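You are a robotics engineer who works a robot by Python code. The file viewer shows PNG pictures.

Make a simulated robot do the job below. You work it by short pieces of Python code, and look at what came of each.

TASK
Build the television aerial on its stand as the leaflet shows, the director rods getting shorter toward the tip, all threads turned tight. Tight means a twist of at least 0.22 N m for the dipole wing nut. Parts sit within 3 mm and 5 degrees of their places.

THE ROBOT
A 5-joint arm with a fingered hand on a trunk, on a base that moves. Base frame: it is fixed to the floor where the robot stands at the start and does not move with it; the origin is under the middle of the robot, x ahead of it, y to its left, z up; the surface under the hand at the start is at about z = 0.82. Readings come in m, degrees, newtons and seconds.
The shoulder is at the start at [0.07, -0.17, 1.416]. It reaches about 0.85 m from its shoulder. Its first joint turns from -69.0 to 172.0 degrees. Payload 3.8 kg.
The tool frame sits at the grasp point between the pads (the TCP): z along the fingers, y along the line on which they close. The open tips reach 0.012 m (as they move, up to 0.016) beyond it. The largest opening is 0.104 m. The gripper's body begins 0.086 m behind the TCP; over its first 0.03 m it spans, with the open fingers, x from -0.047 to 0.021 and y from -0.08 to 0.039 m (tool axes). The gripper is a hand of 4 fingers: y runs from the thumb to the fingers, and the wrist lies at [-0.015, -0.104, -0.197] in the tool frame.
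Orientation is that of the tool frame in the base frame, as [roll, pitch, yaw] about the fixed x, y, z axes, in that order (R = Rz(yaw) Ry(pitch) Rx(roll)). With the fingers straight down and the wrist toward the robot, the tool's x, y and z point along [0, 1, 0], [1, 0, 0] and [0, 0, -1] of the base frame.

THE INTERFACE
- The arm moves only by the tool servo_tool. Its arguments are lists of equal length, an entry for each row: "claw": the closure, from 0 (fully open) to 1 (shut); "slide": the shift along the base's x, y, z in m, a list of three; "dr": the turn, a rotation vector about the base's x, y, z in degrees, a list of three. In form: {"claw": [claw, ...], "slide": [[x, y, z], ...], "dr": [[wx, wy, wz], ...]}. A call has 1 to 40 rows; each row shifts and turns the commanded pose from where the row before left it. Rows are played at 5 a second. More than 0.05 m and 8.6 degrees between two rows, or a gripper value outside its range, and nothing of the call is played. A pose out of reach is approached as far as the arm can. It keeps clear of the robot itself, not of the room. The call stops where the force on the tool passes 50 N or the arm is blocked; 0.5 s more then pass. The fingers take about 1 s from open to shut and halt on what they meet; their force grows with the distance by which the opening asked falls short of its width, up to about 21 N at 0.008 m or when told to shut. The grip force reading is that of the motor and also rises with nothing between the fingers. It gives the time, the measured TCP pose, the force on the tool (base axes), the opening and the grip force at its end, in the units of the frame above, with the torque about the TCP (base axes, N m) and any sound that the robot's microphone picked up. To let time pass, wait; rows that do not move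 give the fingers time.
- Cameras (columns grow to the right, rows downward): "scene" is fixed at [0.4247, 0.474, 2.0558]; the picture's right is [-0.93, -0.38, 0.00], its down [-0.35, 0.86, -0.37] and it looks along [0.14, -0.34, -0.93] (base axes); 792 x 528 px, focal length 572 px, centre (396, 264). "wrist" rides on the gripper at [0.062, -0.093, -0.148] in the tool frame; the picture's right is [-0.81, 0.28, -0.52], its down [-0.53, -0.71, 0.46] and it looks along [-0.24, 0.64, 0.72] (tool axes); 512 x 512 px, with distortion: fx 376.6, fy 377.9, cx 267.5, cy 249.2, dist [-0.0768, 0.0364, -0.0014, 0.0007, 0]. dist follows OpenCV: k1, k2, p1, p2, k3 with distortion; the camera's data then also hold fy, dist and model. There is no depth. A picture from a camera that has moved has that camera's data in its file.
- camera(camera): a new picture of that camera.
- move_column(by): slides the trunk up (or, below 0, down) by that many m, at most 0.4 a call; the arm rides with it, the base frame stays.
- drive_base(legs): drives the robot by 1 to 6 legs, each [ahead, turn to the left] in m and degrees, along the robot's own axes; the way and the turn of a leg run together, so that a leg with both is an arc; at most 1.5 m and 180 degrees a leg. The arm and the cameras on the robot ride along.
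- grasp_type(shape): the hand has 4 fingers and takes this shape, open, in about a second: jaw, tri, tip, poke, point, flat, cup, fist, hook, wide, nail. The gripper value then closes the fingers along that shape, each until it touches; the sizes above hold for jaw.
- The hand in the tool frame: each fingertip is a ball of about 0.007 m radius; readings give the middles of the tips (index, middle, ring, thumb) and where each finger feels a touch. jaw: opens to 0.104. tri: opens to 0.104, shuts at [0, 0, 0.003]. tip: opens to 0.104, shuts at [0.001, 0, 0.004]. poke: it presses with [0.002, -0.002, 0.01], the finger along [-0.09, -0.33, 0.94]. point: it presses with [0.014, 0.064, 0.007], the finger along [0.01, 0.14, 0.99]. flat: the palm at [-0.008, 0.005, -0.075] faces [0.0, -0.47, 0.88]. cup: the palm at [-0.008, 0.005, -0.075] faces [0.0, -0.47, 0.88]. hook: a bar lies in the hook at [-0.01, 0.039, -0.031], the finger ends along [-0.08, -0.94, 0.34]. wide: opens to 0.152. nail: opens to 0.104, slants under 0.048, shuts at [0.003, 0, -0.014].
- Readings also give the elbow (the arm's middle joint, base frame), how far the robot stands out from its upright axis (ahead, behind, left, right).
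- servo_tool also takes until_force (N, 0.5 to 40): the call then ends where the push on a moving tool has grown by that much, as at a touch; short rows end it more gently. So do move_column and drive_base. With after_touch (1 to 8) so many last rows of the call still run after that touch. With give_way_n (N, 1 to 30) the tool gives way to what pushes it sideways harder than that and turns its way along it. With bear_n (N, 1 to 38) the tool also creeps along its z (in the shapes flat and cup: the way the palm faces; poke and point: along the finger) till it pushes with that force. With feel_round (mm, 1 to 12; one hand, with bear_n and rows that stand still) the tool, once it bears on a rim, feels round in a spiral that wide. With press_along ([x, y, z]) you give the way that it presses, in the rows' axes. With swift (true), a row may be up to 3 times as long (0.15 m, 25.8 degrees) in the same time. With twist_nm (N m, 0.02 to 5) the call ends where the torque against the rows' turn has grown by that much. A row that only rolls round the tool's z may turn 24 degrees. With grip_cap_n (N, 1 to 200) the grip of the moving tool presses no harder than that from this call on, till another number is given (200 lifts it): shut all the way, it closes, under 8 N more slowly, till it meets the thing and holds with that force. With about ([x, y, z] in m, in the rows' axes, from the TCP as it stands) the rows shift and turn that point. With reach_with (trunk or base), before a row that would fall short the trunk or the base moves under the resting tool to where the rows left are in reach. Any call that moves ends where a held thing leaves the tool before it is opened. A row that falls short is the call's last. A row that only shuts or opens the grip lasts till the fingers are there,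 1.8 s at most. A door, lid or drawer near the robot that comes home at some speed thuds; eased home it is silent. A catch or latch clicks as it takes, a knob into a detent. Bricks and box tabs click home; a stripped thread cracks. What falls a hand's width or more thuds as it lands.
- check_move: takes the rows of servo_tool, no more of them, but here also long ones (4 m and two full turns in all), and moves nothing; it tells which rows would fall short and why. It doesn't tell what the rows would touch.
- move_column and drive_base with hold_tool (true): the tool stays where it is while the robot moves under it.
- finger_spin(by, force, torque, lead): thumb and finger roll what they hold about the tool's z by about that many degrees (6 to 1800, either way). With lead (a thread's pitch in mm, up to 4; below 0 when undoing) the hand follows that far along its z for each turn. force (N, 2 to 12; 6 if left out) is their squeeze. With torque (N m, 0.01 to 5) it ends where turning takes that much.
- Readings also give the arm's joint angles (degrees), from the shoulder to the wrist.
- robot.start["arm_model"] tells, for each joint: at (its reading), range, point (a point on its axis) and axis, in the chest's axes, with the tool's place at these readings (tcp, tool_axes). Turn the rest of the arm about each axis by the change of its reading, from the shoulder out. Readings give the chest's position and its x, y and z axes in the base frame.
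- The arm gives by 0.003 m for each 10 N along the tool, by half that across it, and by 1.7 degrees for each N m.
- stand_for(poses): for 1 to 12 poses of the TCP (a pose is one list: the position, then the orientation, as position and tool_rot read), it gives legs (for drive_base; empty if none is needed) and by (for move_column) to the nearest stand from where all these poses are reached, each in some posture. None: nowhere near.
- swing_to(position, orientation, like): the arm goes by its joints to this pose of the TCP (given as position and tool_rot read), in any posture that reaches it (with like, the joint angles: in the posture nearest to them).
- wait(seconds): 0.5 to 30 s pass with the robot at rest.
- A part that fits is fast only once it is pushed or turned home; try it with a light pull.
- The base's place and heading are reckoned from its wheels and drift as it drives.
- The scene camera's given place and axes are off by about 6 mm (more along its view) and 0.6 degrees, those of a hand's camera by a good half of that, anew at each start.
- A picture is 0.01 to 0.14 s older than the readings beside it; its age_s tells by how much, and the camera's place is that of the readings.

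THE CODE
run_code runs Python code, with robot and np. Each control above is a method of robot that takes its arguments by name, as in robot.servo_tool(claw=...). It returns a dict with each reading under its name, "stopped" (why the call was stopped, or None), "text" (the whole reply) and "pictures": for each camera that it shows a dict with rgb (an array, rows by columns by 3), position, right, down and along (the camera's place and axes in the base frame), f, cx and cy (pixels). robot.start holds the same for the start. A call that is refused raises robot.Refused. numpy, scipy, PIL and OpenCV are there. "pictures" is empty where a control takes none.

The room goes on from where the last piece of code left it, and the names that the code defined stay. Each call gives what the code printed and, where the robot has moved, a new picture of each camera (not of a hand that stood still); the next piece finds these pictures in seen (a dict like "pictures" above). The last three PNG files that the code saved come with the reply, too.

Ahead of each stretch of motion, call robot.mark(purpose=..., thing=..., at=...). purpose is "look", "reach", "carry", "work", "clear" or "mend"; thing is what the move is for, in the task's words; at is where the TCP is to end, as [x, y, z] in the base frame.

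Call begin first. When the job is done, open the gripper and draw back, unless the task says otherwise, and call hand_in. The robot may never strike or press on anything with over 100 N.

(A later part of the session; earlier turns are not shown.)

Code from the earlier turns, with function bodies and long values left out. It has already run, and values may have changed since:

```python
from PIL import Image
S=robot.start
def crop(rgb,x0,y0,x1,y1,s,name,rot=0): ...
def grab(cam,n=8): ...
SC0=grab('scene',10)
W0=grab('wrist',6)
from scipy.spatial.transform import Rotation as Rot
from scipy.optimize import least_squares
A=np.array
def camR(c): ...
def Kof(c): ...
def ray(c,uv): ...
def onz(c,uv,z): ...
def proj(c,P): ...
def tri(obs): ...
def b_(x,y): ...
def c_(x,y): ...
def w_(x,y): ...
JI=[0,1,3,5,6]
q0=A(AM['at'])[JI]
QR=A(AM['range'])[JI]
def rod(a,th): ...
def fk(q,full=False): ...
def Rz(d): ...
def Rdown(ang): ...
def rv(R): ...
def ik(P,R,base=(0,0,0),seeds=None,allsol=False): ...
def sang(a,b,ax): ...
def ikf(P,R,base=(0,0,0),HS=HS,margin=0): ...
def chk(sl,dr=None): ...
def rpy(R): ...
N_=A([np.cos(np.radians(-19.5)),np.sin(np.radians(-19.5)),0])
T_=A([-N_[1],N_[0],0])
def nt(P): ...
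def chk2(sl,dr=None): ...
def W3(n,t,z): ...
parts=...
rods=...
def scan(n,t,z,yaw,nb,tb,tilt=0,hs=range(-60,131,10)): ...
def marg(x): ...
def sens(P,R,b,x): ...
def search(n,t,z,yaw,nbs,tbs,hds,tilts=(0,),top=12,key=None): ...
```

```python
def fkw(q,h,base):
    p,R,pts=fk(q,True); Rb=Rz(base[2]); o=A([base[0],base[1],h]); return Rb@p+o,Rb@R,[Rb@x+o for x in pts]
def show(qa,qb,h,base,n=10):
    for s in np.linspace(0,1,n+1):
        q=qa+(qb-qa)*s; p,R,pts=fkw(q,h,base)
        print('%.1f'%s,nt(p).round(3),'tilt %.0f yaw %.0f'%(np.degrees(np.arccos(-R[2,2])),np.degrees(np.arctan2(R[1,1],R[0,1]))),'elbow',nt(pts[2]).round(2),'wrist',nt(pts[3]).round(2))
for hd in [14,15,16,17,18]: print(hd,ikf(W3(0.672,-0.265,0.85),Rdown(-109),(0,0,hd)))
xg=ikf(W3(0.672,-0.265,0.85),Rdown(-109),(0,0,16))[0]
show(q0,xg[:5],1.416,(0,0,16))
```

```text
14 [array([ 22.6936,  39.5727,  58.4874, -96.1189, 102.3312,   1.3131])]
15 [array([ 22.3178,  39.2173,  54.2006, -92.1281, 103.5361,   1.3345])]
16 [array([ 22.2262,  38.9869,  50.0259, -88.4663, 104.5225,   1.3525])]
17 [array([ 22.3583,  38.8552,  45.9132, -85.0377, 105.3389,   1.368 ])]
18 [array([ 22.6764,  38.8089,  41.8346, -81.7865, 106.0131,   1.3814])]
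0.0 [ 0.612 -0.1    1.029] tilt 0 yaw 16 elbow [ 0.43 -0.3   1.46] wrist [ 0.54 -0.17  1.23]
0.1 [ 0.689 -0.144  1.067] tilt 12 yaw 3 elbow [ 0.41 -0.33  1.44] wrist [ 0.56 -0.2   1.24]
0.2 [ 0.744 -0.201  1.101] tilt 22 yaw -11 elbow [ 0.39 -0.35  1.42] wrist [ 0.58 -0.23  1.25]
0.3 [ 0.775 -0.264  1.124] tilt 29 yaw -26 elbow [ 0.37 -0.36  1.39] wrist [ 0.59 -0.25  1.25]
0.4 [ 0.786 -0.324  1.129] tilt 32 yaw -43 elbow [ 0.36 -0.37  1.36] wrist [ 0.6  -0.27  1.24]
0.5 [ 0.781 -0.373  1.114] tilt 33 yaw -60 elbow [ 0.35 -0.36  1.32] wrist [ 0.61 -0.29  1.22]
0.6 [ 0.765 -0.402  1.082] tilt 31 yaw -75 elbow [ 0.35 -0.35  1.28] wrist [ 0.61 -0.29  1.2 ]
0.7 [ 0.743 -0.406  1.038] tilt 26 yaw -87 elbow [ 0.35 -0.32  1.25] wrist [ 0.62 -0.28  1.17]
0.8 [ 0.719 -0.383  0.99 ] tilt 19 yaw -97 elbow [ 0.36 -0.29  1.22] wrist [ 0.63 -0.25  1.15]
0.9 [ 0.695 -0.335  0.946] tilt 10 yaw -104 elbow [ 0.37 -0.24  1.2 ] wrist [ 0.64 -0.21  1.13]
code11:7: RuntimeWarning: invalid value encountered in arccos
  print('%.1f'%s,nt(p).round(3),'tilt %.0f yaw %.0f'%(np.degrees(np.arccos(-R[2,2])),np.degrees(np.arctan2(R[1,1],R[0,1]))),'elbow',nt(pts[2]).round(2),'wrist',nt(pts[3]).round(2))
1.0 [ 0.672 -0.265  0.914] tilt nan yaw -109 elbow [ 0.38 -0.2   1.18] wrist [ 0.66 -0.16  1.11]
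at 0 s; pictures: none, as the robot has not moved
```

```python
from scipy.spatial.transform import Slerp
ST=dict(S)
def upd(r):
    for k,v in r.items():
        if k not in('pictures',): ST[k]=v
    return r
def curP(): return A(ST['position'],float)
def curR(): return Rot.from_euler('xyz',ST['tool_rot'],degrees=True).as_matrix()
def curq(): return A(ST['joint angles'],float)[JI]
def curh(): return ST['chest position'][2]
def curb():
    c=ST['chest position']; ax=ST['chest axes'][0]; return (c[0],c[1],np.degrees(np.arctan2(ax[1],ax[0])))
def plan(qa,qb,h,base,n=16,via=None,wp=30,wr=1.5,wq=0.012):
    pa,Ra,_=fkw(qa,h,base); pb,Rb,_=fkw(qb,h,base); w=rv(Rb@Ra.T); qs=[qa]
    for s in np.linspace(0,1,n+1)[1:-1]:
        pd=pa+(pb-pa)*s+(0 if via is None else A(via)*np.sin(np.pi*s)); Rd=Rot.from_rotvec(w*s).as_matrix()@Ra; ql=qa+(qb-qa)*s
        def f(q):
            p,R,_=fkw(q,h,base); return np.r_[(p-pd)*wp*A([0.3,0.3,0.15]),rv(R@Rd.T)*wr,(q-ql)*wq]
        qs.append(least_squares(f,np.clip(ql,QR[:,0]+3.1,QR[:,1]-3.1),bounds=(QR[:,0]+3,QR[:,1]-3)).x)
    qs.append(qb); return A(qs)
def showq(qs,h,base,every=1):
    for q in qs[::every]:
        p,R,pts=fkw(q,h,base)
        print(q.round(0),nt(p).round(3),'tilt %.0f yaw %.0f'%(np.degrees(np.arccos(min(1,-R[2,2]))),np.degrees(np.arctan2(R[1,1],R[0,1]))),'el',nt(pts[2]).round(2),'wr',nt(pts[3]).round(2))
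from scipy.interpolate import CubicSpline
def resample(qs,h,base,vp=0.035,vr=7.0,vq=9.0,nmin=3):
    cs=CubicSpline(np.linspace(0,1,len(qs)),qs); u=np.linspace(0,1,120); Q=cs(u); F=[fkw(q,h,base) for q in Q]
    c=[max(np.linalg.norm(F[i+1][0]-F[i][0])/vp,np.degrees(np.linalg.norm(rv(F[i+1][1]@F[i][1].T)))/vr,np.abs(Q[i+1]-Q[i]).max()/vq)+1e-9 for i in range(len(u)-1)]
    c=np.r_[0,np.cumsum(c)]; n=max(nmin,int(np.ceil(c[-1]))+2); wgt=np.minimum(1,np.minimum(np.arange(1,n+1),np.arange(n,0,-1))/2.5)
    while c[-1]/wgt.sum()>1: n+=1; wgt=np.minimum(1,np.minimum(np.arange(1,n+1),np.arange(n,0,-1))/2.5)
    return cs(np.interp(np.r_[0,np.cumsum(wgt)]/wgt.sum()*c[-1],c,u))
def rows_q(Q,h,base):
    F=[fkw(q,h,base) for q in Q]
    return [(F[i+1][0]-F[i][0]).tolist() for i in range(len(F)-1)],[np.degrees(rv(F[i+1][1]@F[i][1].T)).tolist() for i in range(len(F)-1)]
qs=plan(q0,xg[:5],1.416,(0,0,16),via=[0,0,0.05]); showq(qs,1.416,(0,0,16))
Q=resample(qs,1.416,(0,0,0)); sl,dr=rows_q(Q,1.416,(0,0,0)); print(len(sl)); print(robot.check_move(claw=[0]*len(sl),slide=sl,dr=dr)['text'])
```

```text
[-53. 109. 104. -14. 109.] [ 0.612 -0.1    1.029] tilt 0 yaw 16 el [ 0.43 -0.3   1.46] wr [ 0.54 -0.17  1.23]
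[-52. 106. 105. -18. 112.] [ 0.617 -0.112  1.026] tilt 2 yaw 9 el [ 0.42 -0.31  1.45] wr [ 0.53 -0.18  1.22]
[-51. 102. 106. -23. 114.] [ 0.62  -0.124  1.025] tilt 4 yaw 3 el [ 0.41 -0.32  1.44] wr [ 0.52 -0.19  1.21]
[-50.  98. 106. -27. 115.] [ 0.624 -0.137  1.023] tilt 7 yaw -4 el [ 0.4  -0.34  1.42] wr [ 0.51 -0.19  1.21]
[-47.  93. 107. -32. 115.] [ 0.627 -0.15   1.022] tilt 10 yaw -11 el [ 0.38 -0.35  1.41] wr [ 0.5 -0.2  1.2]
[-44.  87. 108. -37. 115.] [ 0.629 -0.163  1.02 ] tilt 12 yaw -18 el [ 0.36 -0.37  1.38] wr [ 0.49 -0.2   1.19]
[-39.  79. 108. -43. 111.] [ 0.631 -0.175  1.014] tilt 15 yaw -26 el [ 0.33 -0.38  1.35] wr [ 0.48 -0.2   1.18]
[-30.  66. 107. -52. 102.] [ 0.635 -0.185  1.   ] tilt 17 yaw -35 el [ 0.3  -0.38  1.28] wr [ 0.48 -0.19  1.16]
[-20.  55. 103. -61.  94.] [ 0.642 -0.192  0.98 ] tilt 16 yaw -46 el [ 0.29 -0.35  1.22] wr [ 0.49 -0.17  1.14]
[-13.  49.  98. -69.  91.] [ 0.649 -0.2    0.966] tilt 13 yaw -55 el [ 0.29 -0.32  1.19] wr [ 0.51 -0.15  1.14]
[ -6.  46.  92. -75.  90.] [ 0.655 -0.208  0.955] tilt 10 yaw -63 el [ 0.3  -0.29  1.18] wr [ 0.54 -0.14  1.13]
[ -1.  43.  86. -80.  91.] [ 0.66  -0.217  0.946] tilt 7 yaw -71 el [ 0.31 -0.27  1.17] wr [ 0.56 -0.14  1.13]
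[  4.  42.  79. -84.  92.] [ 0.665 -0.227  0.938] tilt 5 yaw -79 el [ 0.33 -0.25  1.17] wr [ 0.58 -0.14  1.13]
[  9.  40.  72. -86.  95.] [ 0.668 -0.236  0.93 ] tilt 3 yaw -87 el [ 0.34 -0.24  1.17] wr [ 0.61 -0.14  1.12]
[ 14.  40.  65. -88.  98.] [ 0.67  -0.246  0.923] tilt 2 yaw -94 el [ 0.36 -0.22  1.17] wr [ 0.63 -0.14  1.12]
[ 18.  39.  57. -88. 101.] [ 0.672 -0.256  0.918] tilt 1 yaw -102 el [ 0.37 -0.21  1.18] wr [ 0.64 -0.15  1.11]
[ 22.  39.  50. -88. 105.] [ 0.672 -0.265  0.914] tilt 0 yaw -109 el [ 0.38 -0.2   1.18] wr [ 0.66 -0.16  1.11]
21
every row is in reach
fingertips at the last pose, as now bent (base frame): [[0.365, -0.657, 0.91], [0.35, -0.648, 0.909], [0.336, -0.638, 0.913], [0.427, -0.558, 0.911]]
at 0 s; pictures: scene, wrist
```

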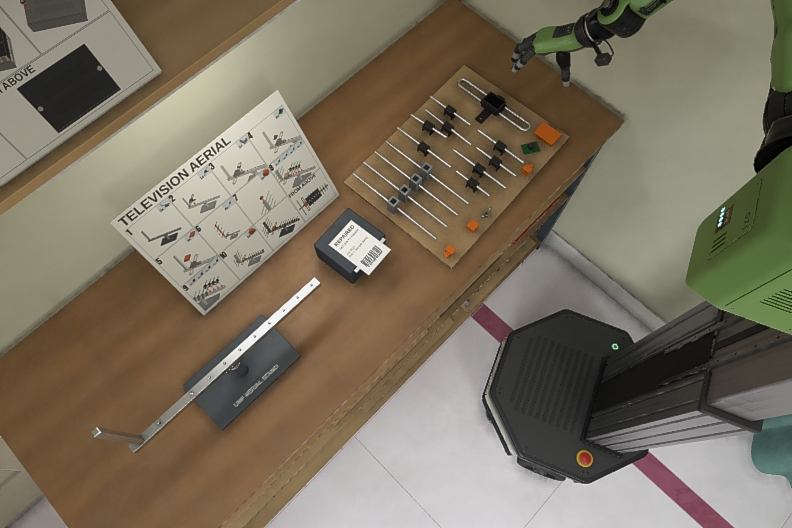

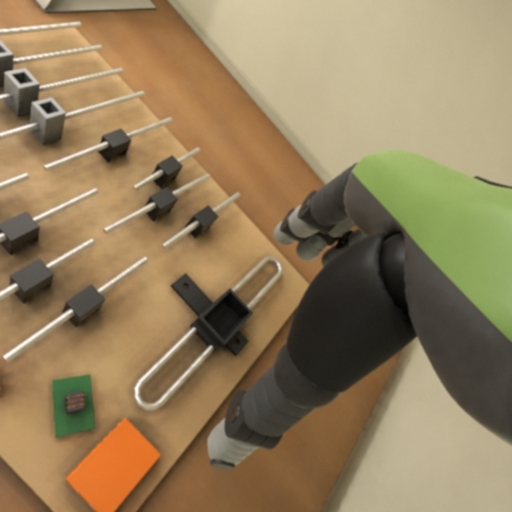

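```python
VIEWS={}
def snap(name,n=4,cams=('wrist','scene')):
    v={c:grab(c,n) for c in cams}; v['P']=curP(); v['R']=curR(); v['st']=dict(ST); VIEWS[name]=v; return v
VIEWS['v0']={'wrist':W0,'scene':SC0,'P':curP(),'R':curR(),'st':dict(ST)}
def brief(r=None):
    if r is not None: upd(r)
    R=curR()
    print('stop:',ST.get('stopped'),'| P',curP(),'nt',nt(curP()),'rpy',ST['tool_rot'],'F',ST['contact_force'],'T',ST['ft_torque'],'gap',ST['finger_gap'],'gf',ST['gripper_force'])
    print('   q',curq(),'h',curh(),'base',ST['robot x, y, heading'],'clk',ST['clock'])
    if r is not None:
        ex={k:v for k,v in r.items() if k not in S and k!='pictures'}
        if ex: print('   ',ex)
robot.mark(purpose='reach',thing='dipole',at=W3(0.672,-0.265,0.85).tolist())
r=robot.grasp_type(shape='tri'); brief(r); print(r['text'])
r=robot.drive_base(legs=[[0,16]]); brief(r); print(r['text'])
v=snap('v1')
```

```text
stop: None | P [ 0.4406 -0.4377  1.0291] nt [ 0.5614 -0.2655  1.0291] rpy [180.0, 0.0, 90.0] F [1.2, 0.0, -0.8] T [0.0, 0.01, -0.02] gap 0.1019 gf 0.1
   q [-53.  109.1 104.1 -14.1 109.1] h 1.4171 base [0.0019, 0.0018, 0.0] clk 0.9
clock: 0.9
position: [0.4406, -0.4377, 1.0291]
tool_rot: [180.0, 0.0, 90.0]
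contact_force: [1.2, 0.0, -0.8]
ft_torque: [0.0, 0.01, -0.02]
finger_gap: 0.1019
gripper_force: 0.1
shape: tri
fingertips: [[0.0098, 0.0576, 0.0029], [-0.0097, 0.0587, 0.0039], [-0.0245, -0.0068, -0.0496], [-0.0003, -0.059, 0.0018]]
joint angles: [-53.0, 109.1, 0.0, 104.1, 0.0, -14.1, 109.1]
elbow: [0.1793, -0.4879, 1.4584]
trunk travel left (down, up): [-0.868, 0.072]
robot x, y, heading: [0.0019, 0.0018, 0.0]
stands out: [0.516, 0.272, 0.309, 0.56]
chest position: [-0.0003, -0.0004, 1.4171]
chest axes: [[1.0, 0.0, 0.0], [0.0, 1.0, 0.0003], [0.0, -0.0003, 1.0]]
stop: None | P [ 0.5469 -0.2934  1.028 ] nt [ 0.6135 -0.094   1.028 ] rpy [-179.9, -0.1, 106.8] F [-0.3, -1.0, 0.2] T [0.05, 0.0, 0.01] gap 0.1019 gf 0.0
   q [-53.1 109.1 104.1 -14.1 109.2] h 1.4161 base [0.0011, -0.0002, 16.9] clk 2.4
clock: 2.4
position: [0.5469, -0.2934, 1.028]
tool_rot: [-179.9, -0.1, 106.8]
contact_force: [-0.3, -1.0, 0.2]
ft_torque: [0.05, 0.0, 0.01]
finger_gap: 0.1019
gripper_force: 0.0
shape: tri
fingertips: [[0.0098, 0.0576, 0.0029], [-0.0097, 0.0587, 0.0039], [-0.0239, -0.0073, -0.055], [-0.0002, -0.0603, 0.0013]]
joint angles: [-53.1, 109.1, 0.0, 104.1, 0.0, -14.1, 109.2]
elbow: [0.3105, -0.416, 1.4584]
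trunk travel left (down, up): [-0.868, 0.072]
robot x, y, heading: [0.0011, -0.0002, 16.9]
stands out: [0.516, 0.272, 0.309, 0.56]
chest position: [0.0002, -0.0004, 1.4161]
chest axes: [[0.9577, 0.2877, 0.0004], [-0.2877, 0.9577, 0.0007], [-0.0002, -0.0007, 1.0]]
at 2 s; pictures: scene, wrist
```

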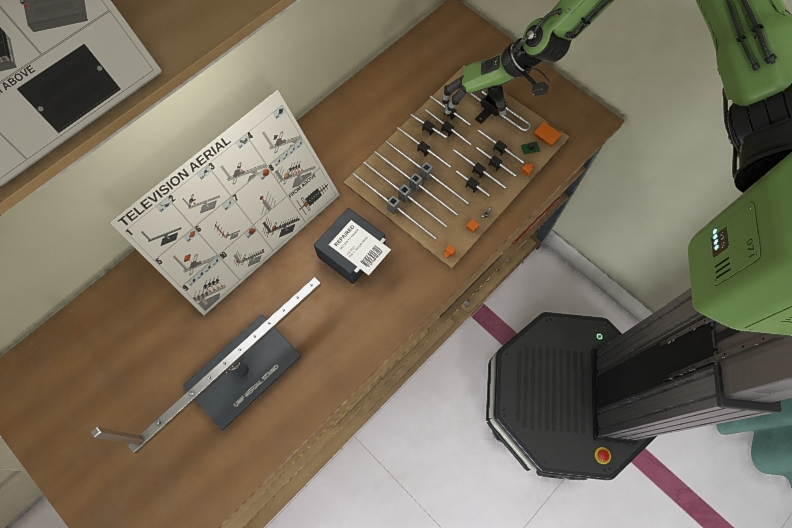

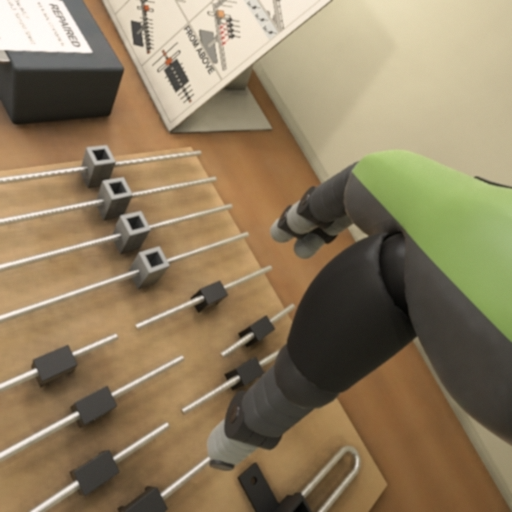

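```python
CLAW=[0.0]
def servo(sl,dr=None,claw=None,**kw):
    n=len(sl); dr=dr if dr is not None else [[0,0,0]]*n
    if claw is None: cl=[CLAW[0]]*n
    elif np.isscalar(claw): cl=np.linspace(CLAW[0],claw,n+1)[1:].tolist()
    else: cl=list(claw)
    r=robot.servo_tool(claw=[float(c) for c in cl],slide=A(sl,float).tolist(),dr=A(dr,float).tolist(),**kw); CLAW[0]=cl[-1]; brief(r); return r
b=curb(); h=curh(); Pg=W3(0.672,-0.265,0.85); xg=ikf(Pg,Rdown(-109),b)[0]; print(xg)
qs=plan(curq(),xg[:5],h,b,via=[0,0,0.05]); Q=resample(qs,h,b); sl,dr=rows_q(Q,h,b)
sl=A(sl); sl[:,2]+=0.03/len(sl)
print(len(sl),curP()+sl.sum(0), fkw(curq(),h,b)[0]-curP())
r=servo(sl,dr,0.35); print(r['text'])
v=snap('v2')
```

```text
[ 22.2333  38.8485  47.1456 -86.0107 105.181    1.3642]
21 [ 0.545  -0.4751  0.9316] [0.0001 0.001  0.0003]
stop: None | P [ 0.5474 -0.306   1.0255] nt [ 0.6181 -0.1057  1.0255] rpy [177.8, -1.0, 99.0] F [-0.2, -0.2, 0.3] T [0.0, 0.01, 0.0] gap 0.0961 gf 0.0
   q [-51.9 105.  105.1 -19.3 111.7] h 1.4158 base [0.0012, -0.0002, 16.9] clk 3.4
    {'out of reach, approached as far as the arm can': "row 3 (row 3: the arm can't take that pose from this posture; short by 0.014 m and 7.0 degrees)", "joints allow a turn about the tool's z of": [0.0, -10.0]}
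clock: 3.4
position: [0.5474, -0.306, 1.0255]
tool_rot: [177.8, -1.0, 99.0]
contact_force: [-0.2, -0.2, 0.3]
ft_torque: [0.0, 0.01, 0.0]
finger_gap: 0.0961
gripper_force: 0.0
shape: tri
fingertips: [[0.0091, 0.0569, 0.0031], [-0.0091, 0.0575, 0.0035], [-0.0239, -0.0073, -0.055], [-0.0001, -0.0572, 0.0018]]
joint angles: [-51.9, 105.0, 0.0, 105.1, 0.0, -19.3, 111.7]
elbow: [0.2935, -0.4306, 1.4479]
out of reach, approached as far as the arm can: row 3 (row 3: the arm can't take that pose from this posture; short by 0.014 m and 7.0 degrees)
joints allow a turn about the tool's z of: [0.0, -10.0]
trunk travel left (down, up): [-0.868, 0.072]
robot x, y, heading: [0.0012, -0.0002, 16.9]
stands out: [0.509, 0.272, 0.309, 0.565]
chest position: [0.0014, -0.0001, 1.4158]
chest axes: [[0.9579, 0.2872, -0.0003], [-0.2872, 0.9579, 0.0], [0.0003, 0.0001, 1.0]]
at 3 s; pictures: scene, wrist
```

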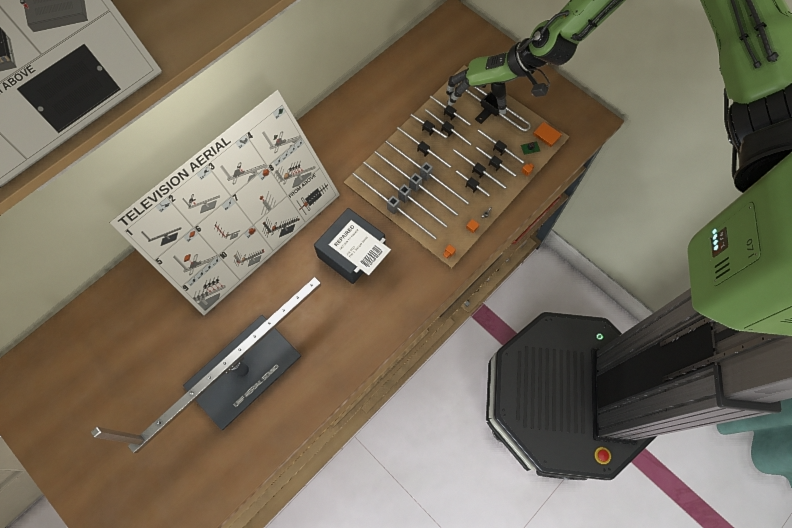

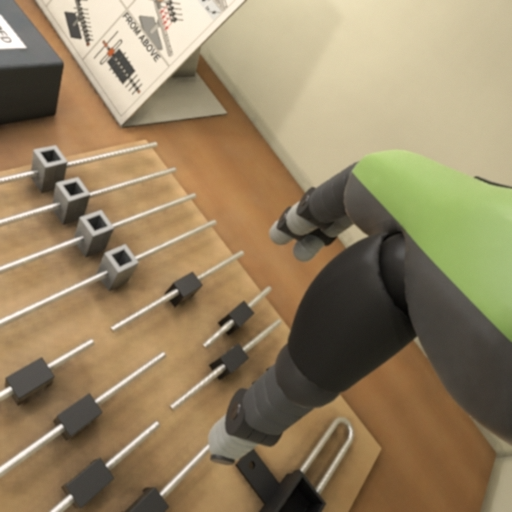

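```python
import re
def servo(sl,dr=None,claw=None,**kw):
    n=len(sl); dr=dr if dr is not None else [[0,0,0]]*n
    if claw is None: cl=[CLAW[0]]*n
    elif np.isscalar(claw): cl=np.linspace(CLAW[0],claw,n+1)[1:].tolist()
    else: cl=list(claw)
    r=robot.servo_tool(claw=[float(c) for c in cl],slide=A(sl,float).tolist(),dr=A(dr,float).tolist(),**kw); CLAW[0]=cl[-1]
    m=re.search(r'as far as the arm can: row (\d+)',r['text'])
    if m: CLAW[0]=cl[int(m.group(1))-1]
    brief(r); return r
CLAW[0]=0.05
b=curb(); h=curh(); xg=ikf(Pg,Rdown(-109),b)[0]
qs=plan(curq(),xg[:5],h,b,via=[0,0,0.05]); Q=resample(qs,h,b); sl,dr=rows_q(Q,h,b)
c=robot.check_move(claw=[0]*len(sl),slide=sl,dr=dr); print(c['text'])
if 'would fall short' not in c:
    r=servo(sl,dr,0.35); print(r['fingertips'],Q[-1],fkw(Q[-1],h,b)[0])
    v=snap('v3')
```

```text
every row is in reach
fingertips at the last pose, as now bent (base frame): [[0.535, -0.531, 0.897], [0.518, -0.525, 0.896], [0.524, -0.46, 0.955], [0.563, -0.42, 0.898]]
stop: None | P [ 0.5448 -0.4739  0.8987] nt [ 0.6717 -0.2649  0.8987] rpy [-179.8, 0.3, -19.1] F [0.0, -0.1, 1.2] T [-0.01, 0.03, -0.02] gap 0.0683 gf 0.1
   q [ 22.5  38.7  46.6 -85.8 105. ] h 1.4155 base [0.0012, -0.0002, 16.9] clk 7.8
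    {"joints allow a turn about the tool's z of": [0.0, 0.0]}
[[0.0084, 0.0409, 0.0042], [-0.0076, 0.0409, 0.0043], [-0.0239, -0.0073, -0.055], [0.0, -0.0407, 0.0034]] [ 22.0839  38.7782  47.0268 -85.7576 105.2735] [ 0.545  -0.4741  0.8998]
at 8 s; pictures: scene, wrist
```

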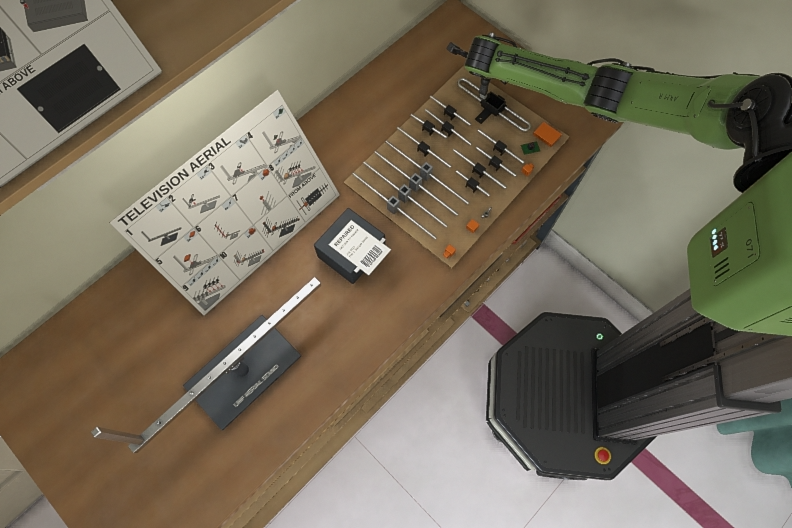

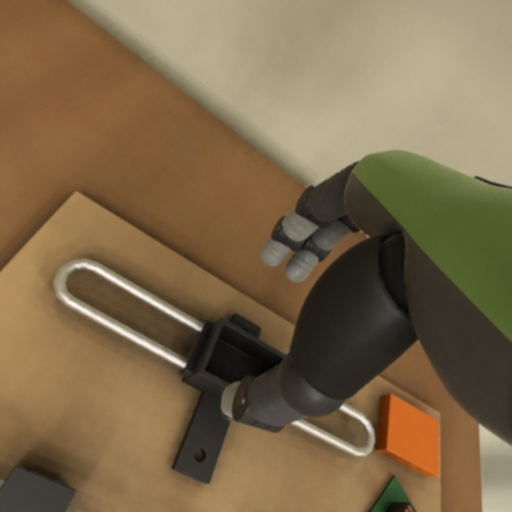

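```python
from PIL import ImageDraw
def zoom(c,box,s,name,pts=None,lines=None,gamma=1.0,step=None):
    x0,y0,x1,y1=[int(v) for v in box]; img=c['avg'] if 'avg' in c else c['rgb']
    img=(255*(np.clip(img,0,255)/255.)**gamma).astype(np.uint8)
    im=Image.fromarray(img).crop((x0,y0,x1,y1)).resize((int((x1-x0)*s),int((y1-y0)*s)),Image.BICUBIC); d=ImageDraw.Draw(im)
    f=lambda u:((u[0]+0.5-x0)*s,(u[1]+0.5-y0)*s)
    step=step or (10 if s>=5 else 20)
    for x in range((x0//step+1)*step,x1,step): X=f((x,0))[0]; d.line([(X,0),(X,7)],fill=(255,255,0)); d.text((X-8,8),str(x),fill=(255,255,0))
    for y in range((y0//step+1)*step,y1,step): Y=f((0,y))[1]; d.line([(0,Y),(7,Y)],fill=(255,255,0)); d.text((9,Y-5),str(y),fill=(255,255,0))
    for u in (pts if pts is not None else []):
        X,Y=f(u); d.line([(X-4,Y),(X+4,Y)],fill=(255,0,0)); d.line([(X,Y-4),(X,Y+4)],fill=(255,0,0))
    for L in (lines or []): d.line([f(u) for u in L],fill=(0,255,255))
    im.save(name)
zoom(VIEWS['v3']['wrist'],(0,170,512,512),3,'a.png',gamma=0.7)
zoom(VIEWS['v1']['wrist'],(0,112,400,512),3,'b.png',gamma=0.8)
zoom(VIEWS['v2']['wrist'],(0,112,400,512),3,'c.png',gamma=0.8)
```

```text
at 8 s; pictures: a.png, b.png, c.png
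```

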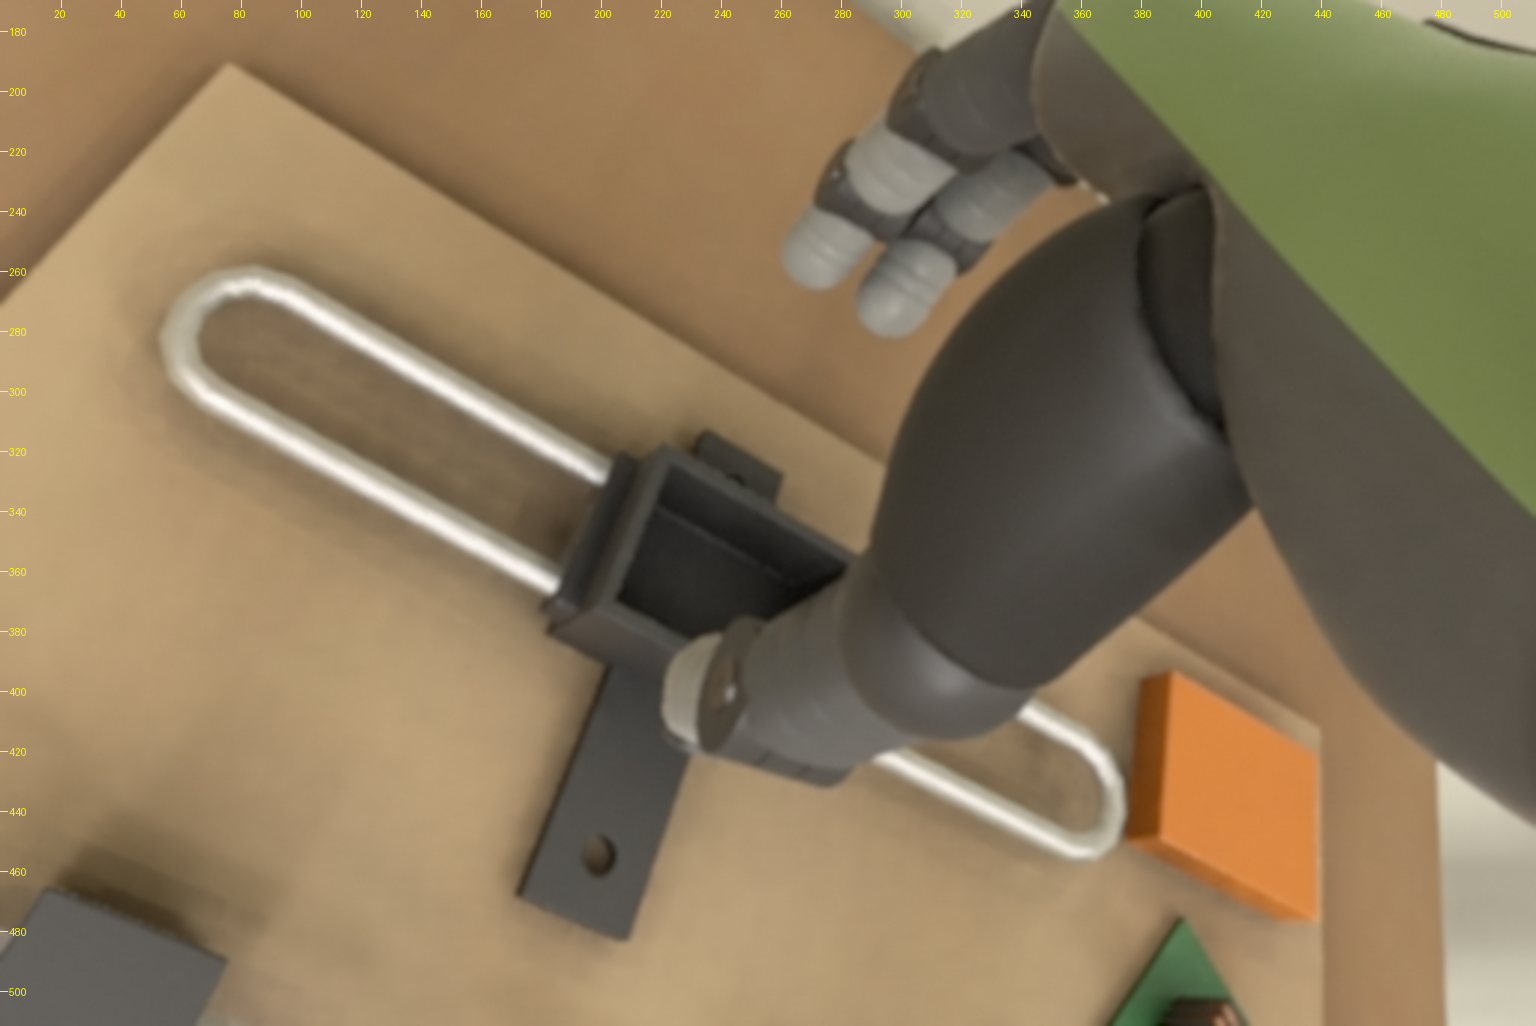

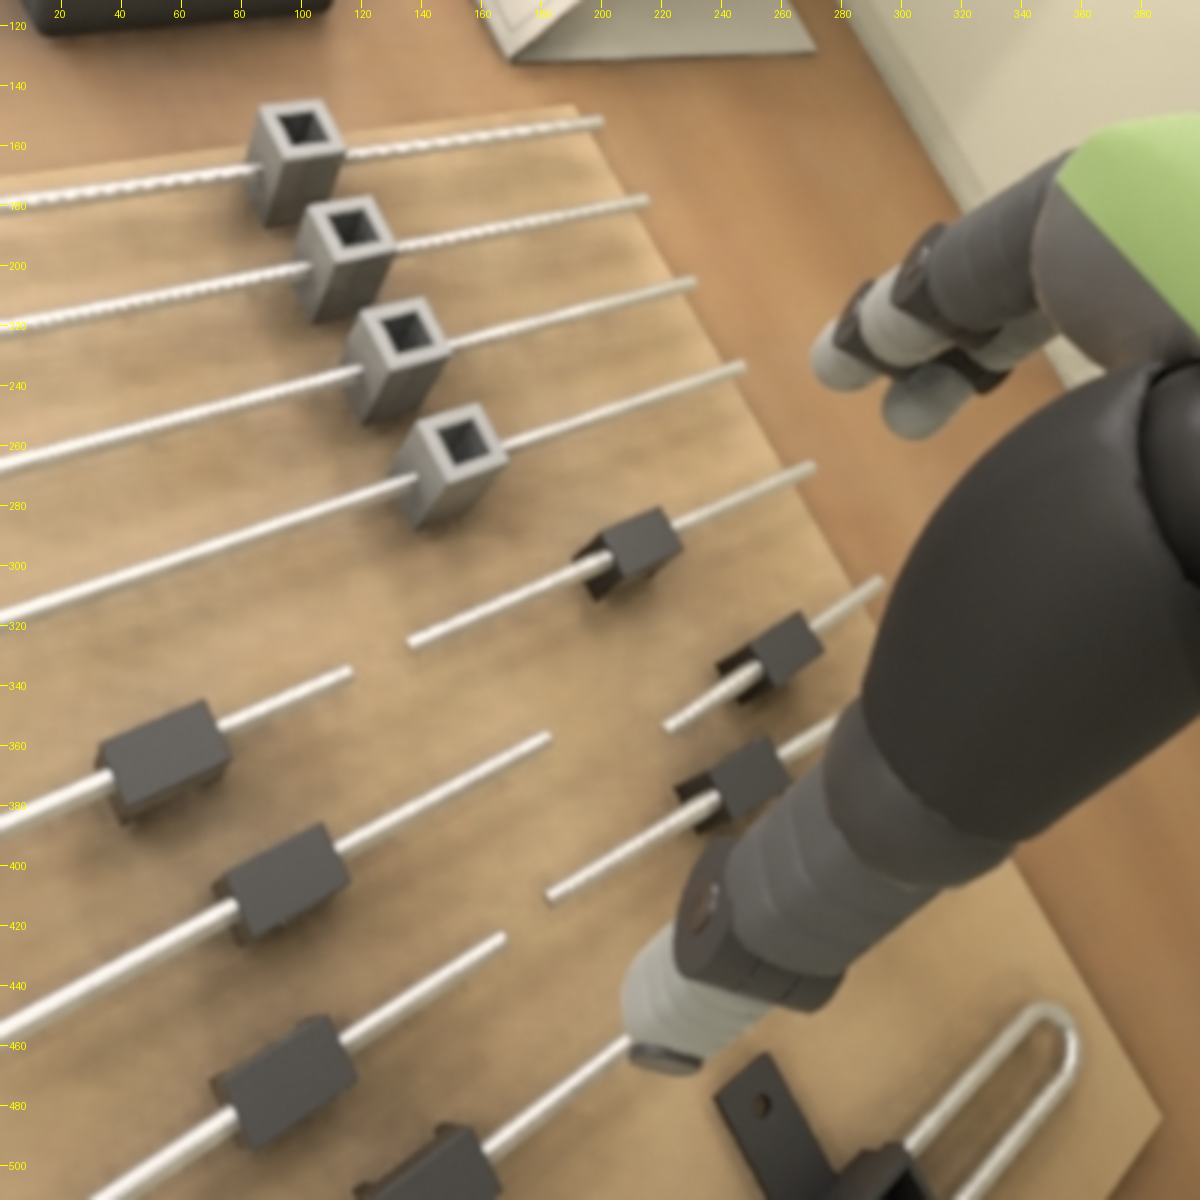

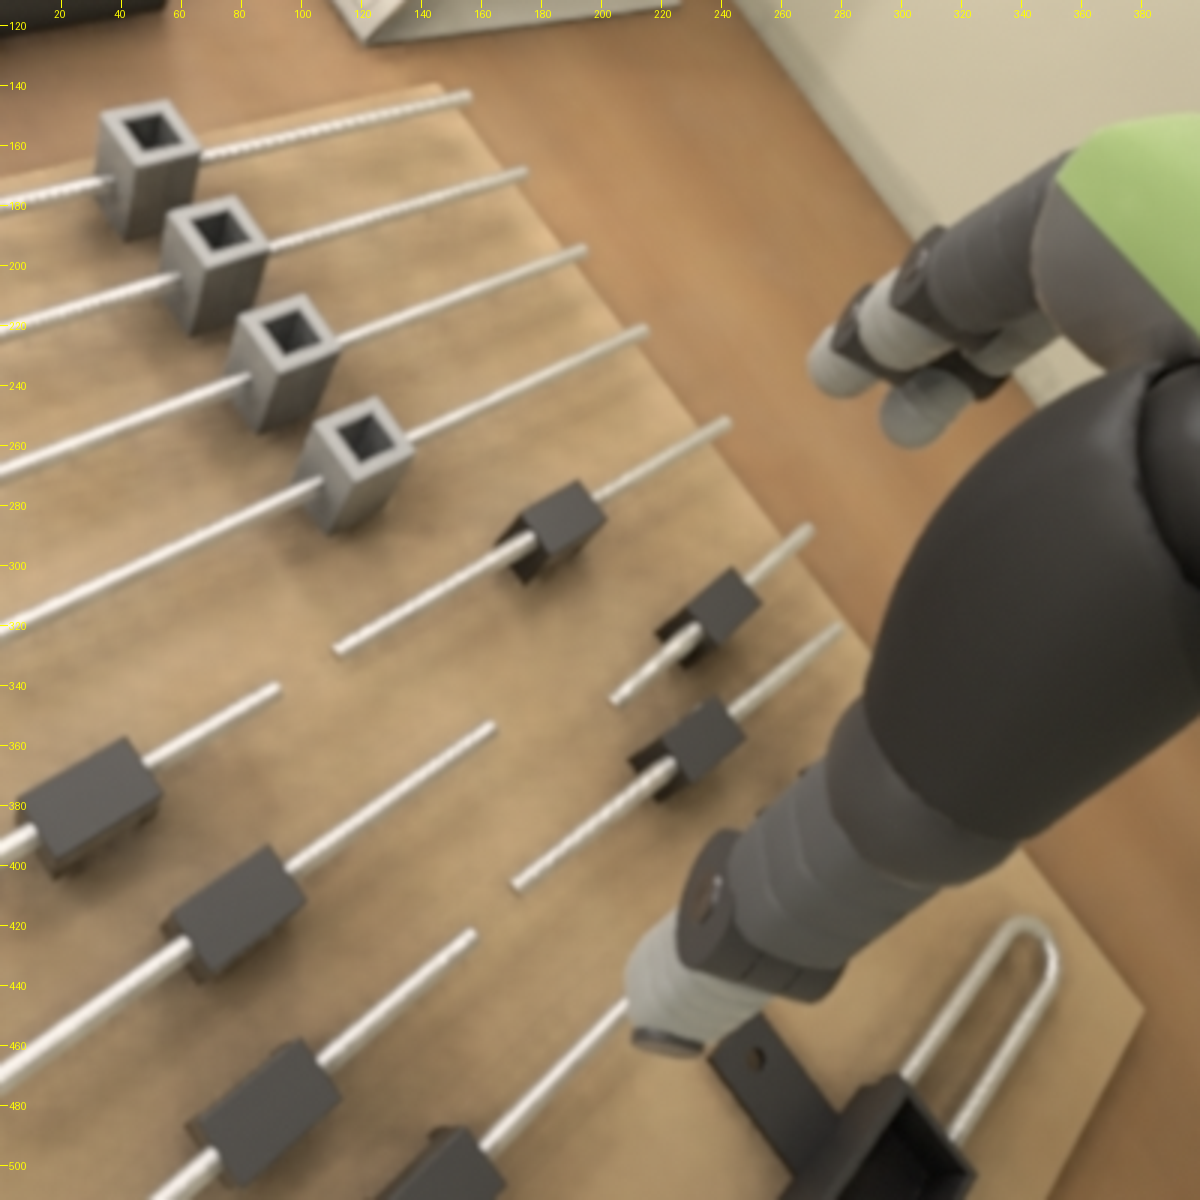

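```python
def px(o,s): return lambda u:(o[0]+u[0]/s-0.5,o[1]+u[1]/s-0.5)
OBS={}
def addobs(view,cam,o,s,d):
    for k,u in d.items(): OBS[(view,cam,k)]=px(o,s)(u)
addobs('v0','wrist',(0,0),3,dict(R4a=(243,71),R3a=(305,139),R2a=(368,209),R1a=(431,278),f1a=(516,356),f1b=(135,501),f2a=(599,447),f2b=(404,561),f3a=(628,526),f3b=(314,690),f4a=(718,581),f4b=(491,737),n1a=(440,775),n1b=(14,1077),n2a=(280,721),n3a=(292,569),n4a=(84,523),trFL=(229,82),hole=(557,856),hole2=(712,1023),tgP=(557,821),tgM=(514,858),tbP=(745,1024),tbM=(709,1065),bPP=(694,869),bPM=(757,935),bMM=(669,1036),bMP=(598,955),r1=(145,320),r2=(65,234),lPP=(379,1254),lPM=(481,1363),lMP=(198,1437),pa=(271,1124),pb=(157,1141),pc=(167,1311),pd=(286,1285)))
addobs('v1','wrist',(0,112),3,dict(R4a=(603,121),R3a=(648,200),R2a=(696,281),R1a=(744,367),f1a=(814,466),f1b=(409,643),f2a=(882,579),f2b=(666,729),f3b=(547,897),n4a=(351,671),n3a=(550,736),n2a=(505,937),trFL=(573,104),trFR=(1163,1117),hole=(763,1105),tgP=(768,1052),tgM=(714,1098),bPP=(900,1143),r4=(302,128),r3=(352,227),r2=(404,331),r1=(461,440)))
addobs('v2','wrist',(0,112),3,dict(R4a=(470,96),R3a=(527,172),R2a=(586,249),R1a=(647,329),f1a=(729,422),f1b=(336,652),f2a=(811,528),f2b=(613,702),f3b=(514,886),n4a=(279,687),n3a=(494,725),n2a=(475,933),trFL=(438,84),trFR=(1145,1011),hole=(756,1059),bPP=(899,1074),bPM=(976,1174),r4=(149,131),r3=(217,230),r2=(287,333),r1=(362,438)))
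addobs('v3','wrist',(0,170),3,dict(trFR=(229,62),trNR=(1321,729),hole=(599,855),tgP=(517,893),tgM=(629,940),tbP=(707,430),tbM=(784,474),bPM=(665,444),bPP=(598,603),lPM=(1172,670),lPP=(1160,835),lMP=(1317,917),lMM=(1318,752),pa=(1183,916)))
d=dict(trFR=(648,50),trNR=(1171,408),trFL=(45,635),hole=(728,319),r1=(458,561),r2=(403,616),r3=(347,671),r4=(291,727),lPM=(1044,336),lPP=(993,390),lMM=(1134,398),pa=(930,452),pb=(946,497),pc=(1027,479),pd=(1011,433))
for k,(a,b_2) in rods.items(): d[k+'a']=a; d[k+'b']=b_2
addobs('v0','scene',(335,55),5,d)
# nominal mount from the readings
CM=[]
for k in ['v0','v1','v2','v3']:
    v=VIEWS[k]; CM.append(np.r_[v['R'].T@(v['wrist']['position']-v['P']),rv(v['R'].T@camR(v['wrist']))])
print(A(CM))
CAL={'w':np.zeros(6),'s':np.zeros(6)}
def adj(c,x,odo=None):
    R=camR(c); p=c['position']+R@x[:3]; R=R@Rot.from_rotvec(x[3:]).as_matrix()
    if odo is not None:
        o=A([odo[3],odo[4],0]); Q=Rz(np.degrees(odo[2])); p=Q@(p-o)+o+A([odo[0],odo[1],0]); R=Q@R
    c=dict(c); c.update(position=p,right=R[:,0],down=R[:,1],along=R[:,2]); return c
EPO={'v0':0,'v1':1,'v2':1,'v3':1}
def bundle(obs,EPO,ref,fing=(),verbose=True,sig_odo=(0.004,0.004,0.01)):
    names=sorted({k[2] for k in obs}); names=[n for n in names if sum(k[2]==n for k in obs)>1]
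    X0=A([tri([(VIEWS[k[0]][k[1]],obs[k]) for k in obs if k[2]==n])[0] for n in names])
    eps=sorted(set(EPO.values())-{ref}); groups={}
    for k,u in obs.items():
        if k[2] in names: groups.setdefault(k[:2],[]).append((names.index(k[2]),u))
    vs=[g for g in groups if g[1]=='wrist']; ne=len(eps); nv=len(vs)
    def cams(x):
        out={}
        for g in groups:
            v=VIEWS[g[0]]
            if g[1]=='scene': out[g]=adj(v['scene'],x[6:12])
            else:
                e=EPO[g[0]]; j=12+3*ne+6*vs.index(g); od=None if e==ref else np.r_[x[12+3*eps.index(e):15+3*eps.index(e)],v['st']['chest position'][:2]]
                out[g]=adj(v['wrist'],x[:6]+x[j:j+6],od)
        return out
    n0=12+3*ne+6*nv
    def f(x,parts=False):
        X=x[n0:].reshape(-1,3); C=cams(x); res={}
        for g,L in groups.items(): res[g]=(proj(C[g],X[[i for i,_ in L]])-A([u for _,u in L]))
        if parts: return res
        r=[(res[g]/(0.35 if g[1]=='scene' else 0.6)).ravel() for g in res]
        for vn,i,u in fing:
            v=VIEWS[vn]; r.append((proj(adj(v['wrist'],x[:6]),v['P']+v['R']@A(v['st']['fingertips'][i]))[0]-u)/2.5)
        r+=[x[:3]/0.003,x[3:6]/0.006,x[6:9]/0.007,x[9:12]/0.01,x[12:12+3*ne]/np.tile(sig_odo,ne),x[12+3*ne:n0]/np.tile([0.0004]*3+[0.0012]*3,nv)]
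        return np.concatenate(r)
    sol=least_squares(f,np.r_[np.zeros(n0),X0.ravel()],loss='soft_l1',f_scale=2,x_scale=0.01); x=sol.x
    if verbose:
        sd=np.sqrt(np.diag(np.linalg.inv(sol.jac.T@sol.jac)))
        print('wrist',x[:3],np.degrees(x[3:6]),'sd',sd[:3],np.degrees(sd[3:6]),'\nscene',x[6:9],np.degrees(x[9:12]),'\nodo',x[12:12+3*ne])
        for g,r in f(x,True).items(): print(g,'rms %.2f'%np.sqrt((r**2).mean()),[(names[groups[g][i][0]],r[i].round(1).tolist()) for i in range(len(r)) if np.abs(r[i]).max()>1.5])
    return x,dict(zip(names,x[n0:].reshape(-1,3)))
FING=[('v3',0,px((0,170),3)((815,257))),('v3',1,px((0,170),3)((889,305))),('v1',0,px((0,112),3)((840,360))),('v1',1,px((0,112),3)((913,408)))]
for vn,i,u in FING: v=VIEWS[vn]; print(proj(v['wrist'],v['P']+v['R']@A(v['st']['fingertips'][i]))[0],u)
x,PTS=bundle(OBS,EPO,1)
x,PTS=bundle(OBS,EPO,1,FING)
for k,p_ in PTS.items(): print(k,nt(p_))
```

```text
[[ 0.061  -0.0925 -0.1467 -0.5819  0.8419  2.4881]
 [ 0.0621 -0.0928 -0.1477 -0.5855  0.8442  2.4864]
 [ 0.0606 -0.0917 -0.1463 -0.5808  0.844   2.4874]
 [ 0.0634 -0.0917 -0.1493 -0.5825  0.8418  2.4855]]
[270.5585 257.7514] (271.1666666666667, 255.16666666666669)
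[293.1872 272.7364] (295.8333333333333, 271.1666666666667)
[276.5489 230.732 ] (279.5, 231.5)
[302.3396 248.129 ] (303.8333333333333, 247.5)
wrist [-0.0003  0.0004 -0.003 ] [-0.2209  0.4848  0.3259] sd [0.002  0.0017 0.0023] [0.2304 0.2406 0.2466] 
scene [ 0.0248 -0.0009  0.0069] [-0.3722 -0.5919 -0.0598] 
odo [-0.0013  0.0009  0.0115]
('v0', 'wrist') rms 0.62 [('trFL', [-3.6, -1.8]), ('bPP', [-1.8, -0.8])]
('v1', 'wrist') rms 0.59 [('trFL', [0.4, 1.8]), ('bPP', [1.8, 2.0])]
('v2', 'wrist') rms 0.50 [('bPP', [1.2, 2.3])]
('v3', 'wrist') rms 8.29 [('pa', [-0.7, 43.8])]
('v0', 'scene') rms 0.65 [('pa', [3.0, -3.9])]
wrist [-0.0021  0.0006 -0.0025] [-0.1743  0.3959  0.1211] sd [0.0011 0.001  0.0013] [0.2255 0.2282 0.2145] 
scene [0.0245 0.0025 0.0024] [-0.384  -0.5771 -0.2949] 
odo [-0.0015 -0.0004  0.0115]
('v0', 'wrist') rms 0.61 [('trFL', [-3.6, -1.8]), ('bPP', [-1.7, -0.7])]
('v1', 'wrist') rms 0.61 [('trFL', [0.3, 1.9]), ('bPP', [1.8, 2.0])]
('v2', 'wrist') rms 0.50 [('bPP', [1.3, 2.3])]
('v3', 'wrist') rms 8.28 [('pa', [-0.7, 43.8])]
('v0', 'scene') rms 0.65 [('pa', [3.1, -3.9])]
R1a [0.7839 0.0087 0.8508]
R2a [0.7826 0.0481 0.8519]
R3a [0.7826 0.0884 0.8514]
R4a [0.7807 0.127  0.8528]
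bPM [ 0.6822 -0.2763  0.8558]
bPP [ 0.6819 -0.2422  0.8535]
f1a [ 0.7871 -0.0395  0.8537]
f1b [ 0.6162 -0.0414  0.8552]
f2a [ 0.7872 -0.0904  0.8545]
f2b [ 0.677  -0.0983  0.8557]
f3a [ 0.7704 -0.1257  0.8537]
f3b [ 0.6199 -0.1223  0.8549]
f4a [ 0.7881 -0.1645  0.8534]
f4b [ 0.6569 -0.166   0.8547]
hole [ 0.6572 -0.2095  0.8345]
lMM [ 0.4743 -0.3028  0.8422]
lMP [ 0.4739 -0.2616  0.8415]
lPM [ 0.5298 -0.302   0.8416]
lPP [ 0.5295 -0.2611  0.8416]
n1a [ 0.6338 -0.1665  0.853 ]
n1b [ 0.4933 -0.1687  0.853 ]
n2a [ 0.6051 -0.1253  0.8536]
n3a [ 0.6425 -0.0831  0.8541]
n4a [ 0.599  -0.0418  0.8539]
pa [ 0.5292 -0.2178  0.8521]
pb [ 0.5102 -0.2001  0.8343]
pc [ 0.4869 -0.2348  0.8348]
pd [ 0.5096 -0.2507  0.8351]
r1 [0.6512 0.0066 0.8724]
r2 [0.651  0.0463 0.8713]
r3 [0.6508 0.0858 0.8719]
r4 [0.6503 0.1251 0.8722]
tbM [ 0.6471 -0.2973  0.8341]
tbP [ 0.6684 -0.297   0.8341]
tgM [ 0.6455 -0.1994  0.8322]
tgP [ 0.6682 -0.199   0.8318]
trFL [0.7911 0.1516 0.829 ]
trFR [ 0.7973 -0.3157  0.8293]
trNR [ 0.4591 -0.3173  0.8315]
at 8 s; pictures: none, as the robot has not moved
```

```python
OBS[('v3','wrist','pd')]=OBS.pop(('v3','wrist','pa'))
for k in [('v0','wrist','trFL'),('v1','wrist','bPP'),('v2','wrist','bPP'),('v2','wrist','bPM')]: OBS.pop(k)
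EPO={'v0':0,'v1':1,'v2':1,'v3':1}
x,PTS=bundle(OBS,EPO,0,FING)
od=x[12:15]
for k in ['hole','bPP','bPM','trFR','trNR','trFL','r1','r4','tgP','tgM','tbP','tbM','lPP','lMM','pa','pb','pc','pd','f1a','f1b']: print(k,nt(PTS[k]))
for k in ['v0','v1','v2','v3']:
    v=VIEWS[k]; st=v['st']; c=st['chest position']; ax=st['chest axes'][0]
    p_,R_,_=fkw(A(st['joint angles'])[JI],c[2],(c[0],c[1],np.degrees(np.arctan2(ax[1],ax[0]))))
    Rc=camR(v['wrist'])@Rot.from_rotvec(A(CM).mean(0)[3:]).as_matrix().T; pc=v['wrist']['position']-Rc@A([0.062,-0.0925,-0.1477])
    print(k,'fk-read',(p_-v['P'])*1000,np.degrees(rv(R_@v['R'].T)),'cam-read',(pc-v['P'])*1000,np.degrees(rv(Rc@v['R'].T)))
```

```text
wrist [-0.0015 -0.0005 -0.0015] [-0.3787  0.1818 -0.1061] sd [0.001  0.001  0.0012] [0.2219 0.2152 0.2083] 
scene [0.0128 0.004  0.0054] [-0.1663 -0.0358  0.0932] 
odo [ 0.0011  0.0002 -0.011 ]
('v0', 'wrist') rms 0.27 []
('v1', 'wrist') rms 0.26 []
('v2', 'wrist') rms 0.28 []
('v3', 'wrist') rms 0.22 []
('v0', 'scene') rms 0.22 []
hole [ 0.6558 -0.2164  0.834 ]
bPP [ 0.6801 -0.2505  0.8541]
bPM [ 0.6805 -0.2834  0.8561]
trFR [ 0.7948 -0.3232  0.8292]
trNR [ 0.457  -0.3228  0.831 ]
trFL [0.7921 0.1452 0.8279]
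r1 [0.6528 0.0009 0.8695]
r4 [0.6526 0.1199 0.8693]
tgP [ 0.6667 -0.2062  0.8315]
tgM [ 0.644  -0.2064  0.832 ]
tbP [ 0.6663 -0.3041  0.8337]
tbM [ 0.645  -0.3042  0.8337]
lPP [ 0.5279 -0.267   0.8414]
lMM [ 0.4723 -0.3085  0.8417]
pa [ 0.5323 -0.2217  0.8319]
pb [ 0.5093 -0.2056  0.8325]
pc [ 0.4855 -0.2402  0.8331]
pd [ 0.5084 -0.2561  0.8322]
f1a [ 0.7884 -0.0467  0.8506]
f1b [ 0.6171 -0.0471  0.8526]
v0 fk-read [-0.6266  0.2465  0.8743] [-0.019 -0.009  0.   ] cam-read [-0.191  -0.9631 -1.135 ] [ 0.0387  0.0578 -0.0389]
v1 fk-read [0.0554 0.9649 0.3442] [-0.0539 -0.0256 -0.1593] cam-read [-0.0994 -0.2913  0.2647] [-0.0601 -0.1077 -0.0488]
v2 fk-read [ 0.7457 -0.2128  0.2609] [ 0.0862 -0.1519 -0.0327] cam-read [ 1.1171 -0.9403 -1.4633] [ 0.0935 -0.0042  0.0112]
v3 fk-read [0.9948 0.4808 1.0491] [-0.0526 -0.0574  0.0914] cam-read [ 1.1125 -1.2534  1.5751] [0.0581 0.0242 0.0795]
at 8 s; pictures: none, as the robot has not moved
```

```python
CAL['w']=x[:6].copy(); CAL['s']=x[6:12].copy(); MAP=dict(PTS)
ODO={'R':np.eye(3),'t':np.zeros(3)}   # world = R@reported+t
def setodo(od,o):
    o=A([o[0],o[1],0]); Q=Rz(np.degrees(od[2])); ODO['R']=Q; ODO['t']=o-Q@o+A([od[0],od[1],0])
setodo(od,ST['chest position'])
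def o2w(P): return ODO['R']@P+ODO['t']
def w2o(P): return ODO['R'].T@(P-ODO['t'])
def oyaw(): return np.degrees(np.arctan2(ODO['R'][1,0],ODO['R'][0,0]))
def wcam(v):  # calibrated wrist camera in the world frame
    c=adj(v['wrist'],CAL['w']); O=v.get('odo',ODO); R=O['R']@camR(c); c.update(position=O['R']@c['position']+O['t'],right=R[:,0],down=R[:,1],along=R[:,2]); return c
def scam(v): return adj(v['scene'],CAL['s'])
VIEWS['v0']['odo']={'R':np.eye(3),'t':np.zeros(3)}
for k in ['v1','v2','v3']: VIEWS[k]['odo']=dict(ODO)
def solve(Pw,Rw,near=None,b=None,margin=1):
    o=ikf(w2o(Pw),ODO['R'].T@Rw,b or curb(),HS=np.arange(0.85,1.62,0.004),margin=margin); near=curq() if near is None else near
    return min(o,key=lambda z:np.abs(z[:5]-near[:5]).max()) if o else None
def armto(q,claw=None,via=None,slow=1.0,**kw):
    b=curb(); h=curh(); qa=curq()
    qs=plan(qa,q[:5],h,b,via=via) if np.abs(q[:5]-qa).max()>15 or via is not None else A([qa,(qa+q[:5])/2,q[:5]])
    Q=resample(qs,h,b,vp=0.035*slow,vr=7*slow,vq=9*slow); sl,dr=rows_q(Q,h,b)
    c=robot.check_move(claw=[0]*len(sl),slide=sl,dr=dr)
    if 'would fall short' in c: print('NOT PLAYED',c['text']); raise RuntimeError('short')
    return servo(sl,dr,claw,**kw)
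def col(by,**kw):
    r=robot.move_column(by=float(by),**kw); brief(r); return r
def wP(): return o2w(curP())
def wR(): return ODO['R']@curR()
Pd=W3(0.6556,-0.267,0.850); Rd=Rdown(-109.5)
xg=solve(Pd,Rd); print(xg,curh(),nt(wP()))
print(nt(o2w(fkw(xg[:5],curh(),curb())[0])))
```

```text
[ 19.381   37.5154  48.524  -85.0622 107.2747   1.3844] 1.4155 [ 0.6698 -0.2716  0.8987]
[ 0.6557 -0.267   0.8812]
at 8 s; pictures: none, as the robot has not moved
```

```python
def snap(name,n=4,cams=('wrist','scene')):
    v={c:grab(c,n) for c in cams}; v['P']=curP(); v['R']=curR(); v['st']=dict(ST); v['odo']=dict(ODO); VIEWS[name]=v; return v
armto(xg,0.42)
v=snap('v4'); c=wcam(v)
def boxlines(c,C,ex,ey,hx,hy,z0,z1):
    P=lambda a,b,z:proj(c,A([C[0],C[1],z])+ex*a*hx+ey*b*hy)[0]; K=[(1,1),(1,-1),(-1,-1),(-1,1),(1,1)]
    return [[P(a,b,z1) for a,b in K],[P(a,b,z0) for a,b in K]]+[[P(a,b,z0),P(a,b,z1)] for a,b in K[:4]]
zoom(c,(130,210,400,500),4,'a.png',gamma=0.6,lines=boxlines(c,Pd,N_,T_,0.025,0.018,0.833,0.855),pts=[proj(c,MAP[k])[0] for k in ['hole','tgP','tgM','tbP','tbM']])
print(nt(wP()),ST['fingertips'])
```

```text
stop: None | P [ 0.53   -0.4651  0.8795] nt [ 0.6549 -0.2615  0.8795] rpy [180.0, 0.1, -19.0] F [-0.5, -0.5, -0.5] T [-0.01, -0.02, 0.01] gap 0.0605 gf 0.0
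   q [ 19.2  37.5  48.5 -85.  107.5] h 1.4155 base [0.0012, -0.0002, 16.9] clk 8.9
    {"joints allow a turn about the tool's z of": [0.0, 0.0]}
[ 0.653  -0.2681  0.8795] [[0.0092, 0.0368, 0.0044], [-0.0088, 0.0374, 0.0033], [-0.0239, -0.0073, -0.055], [0.0001, -0.0379, 0.0031]]
at 9 s; pictures: scene, wrist, a.png
```

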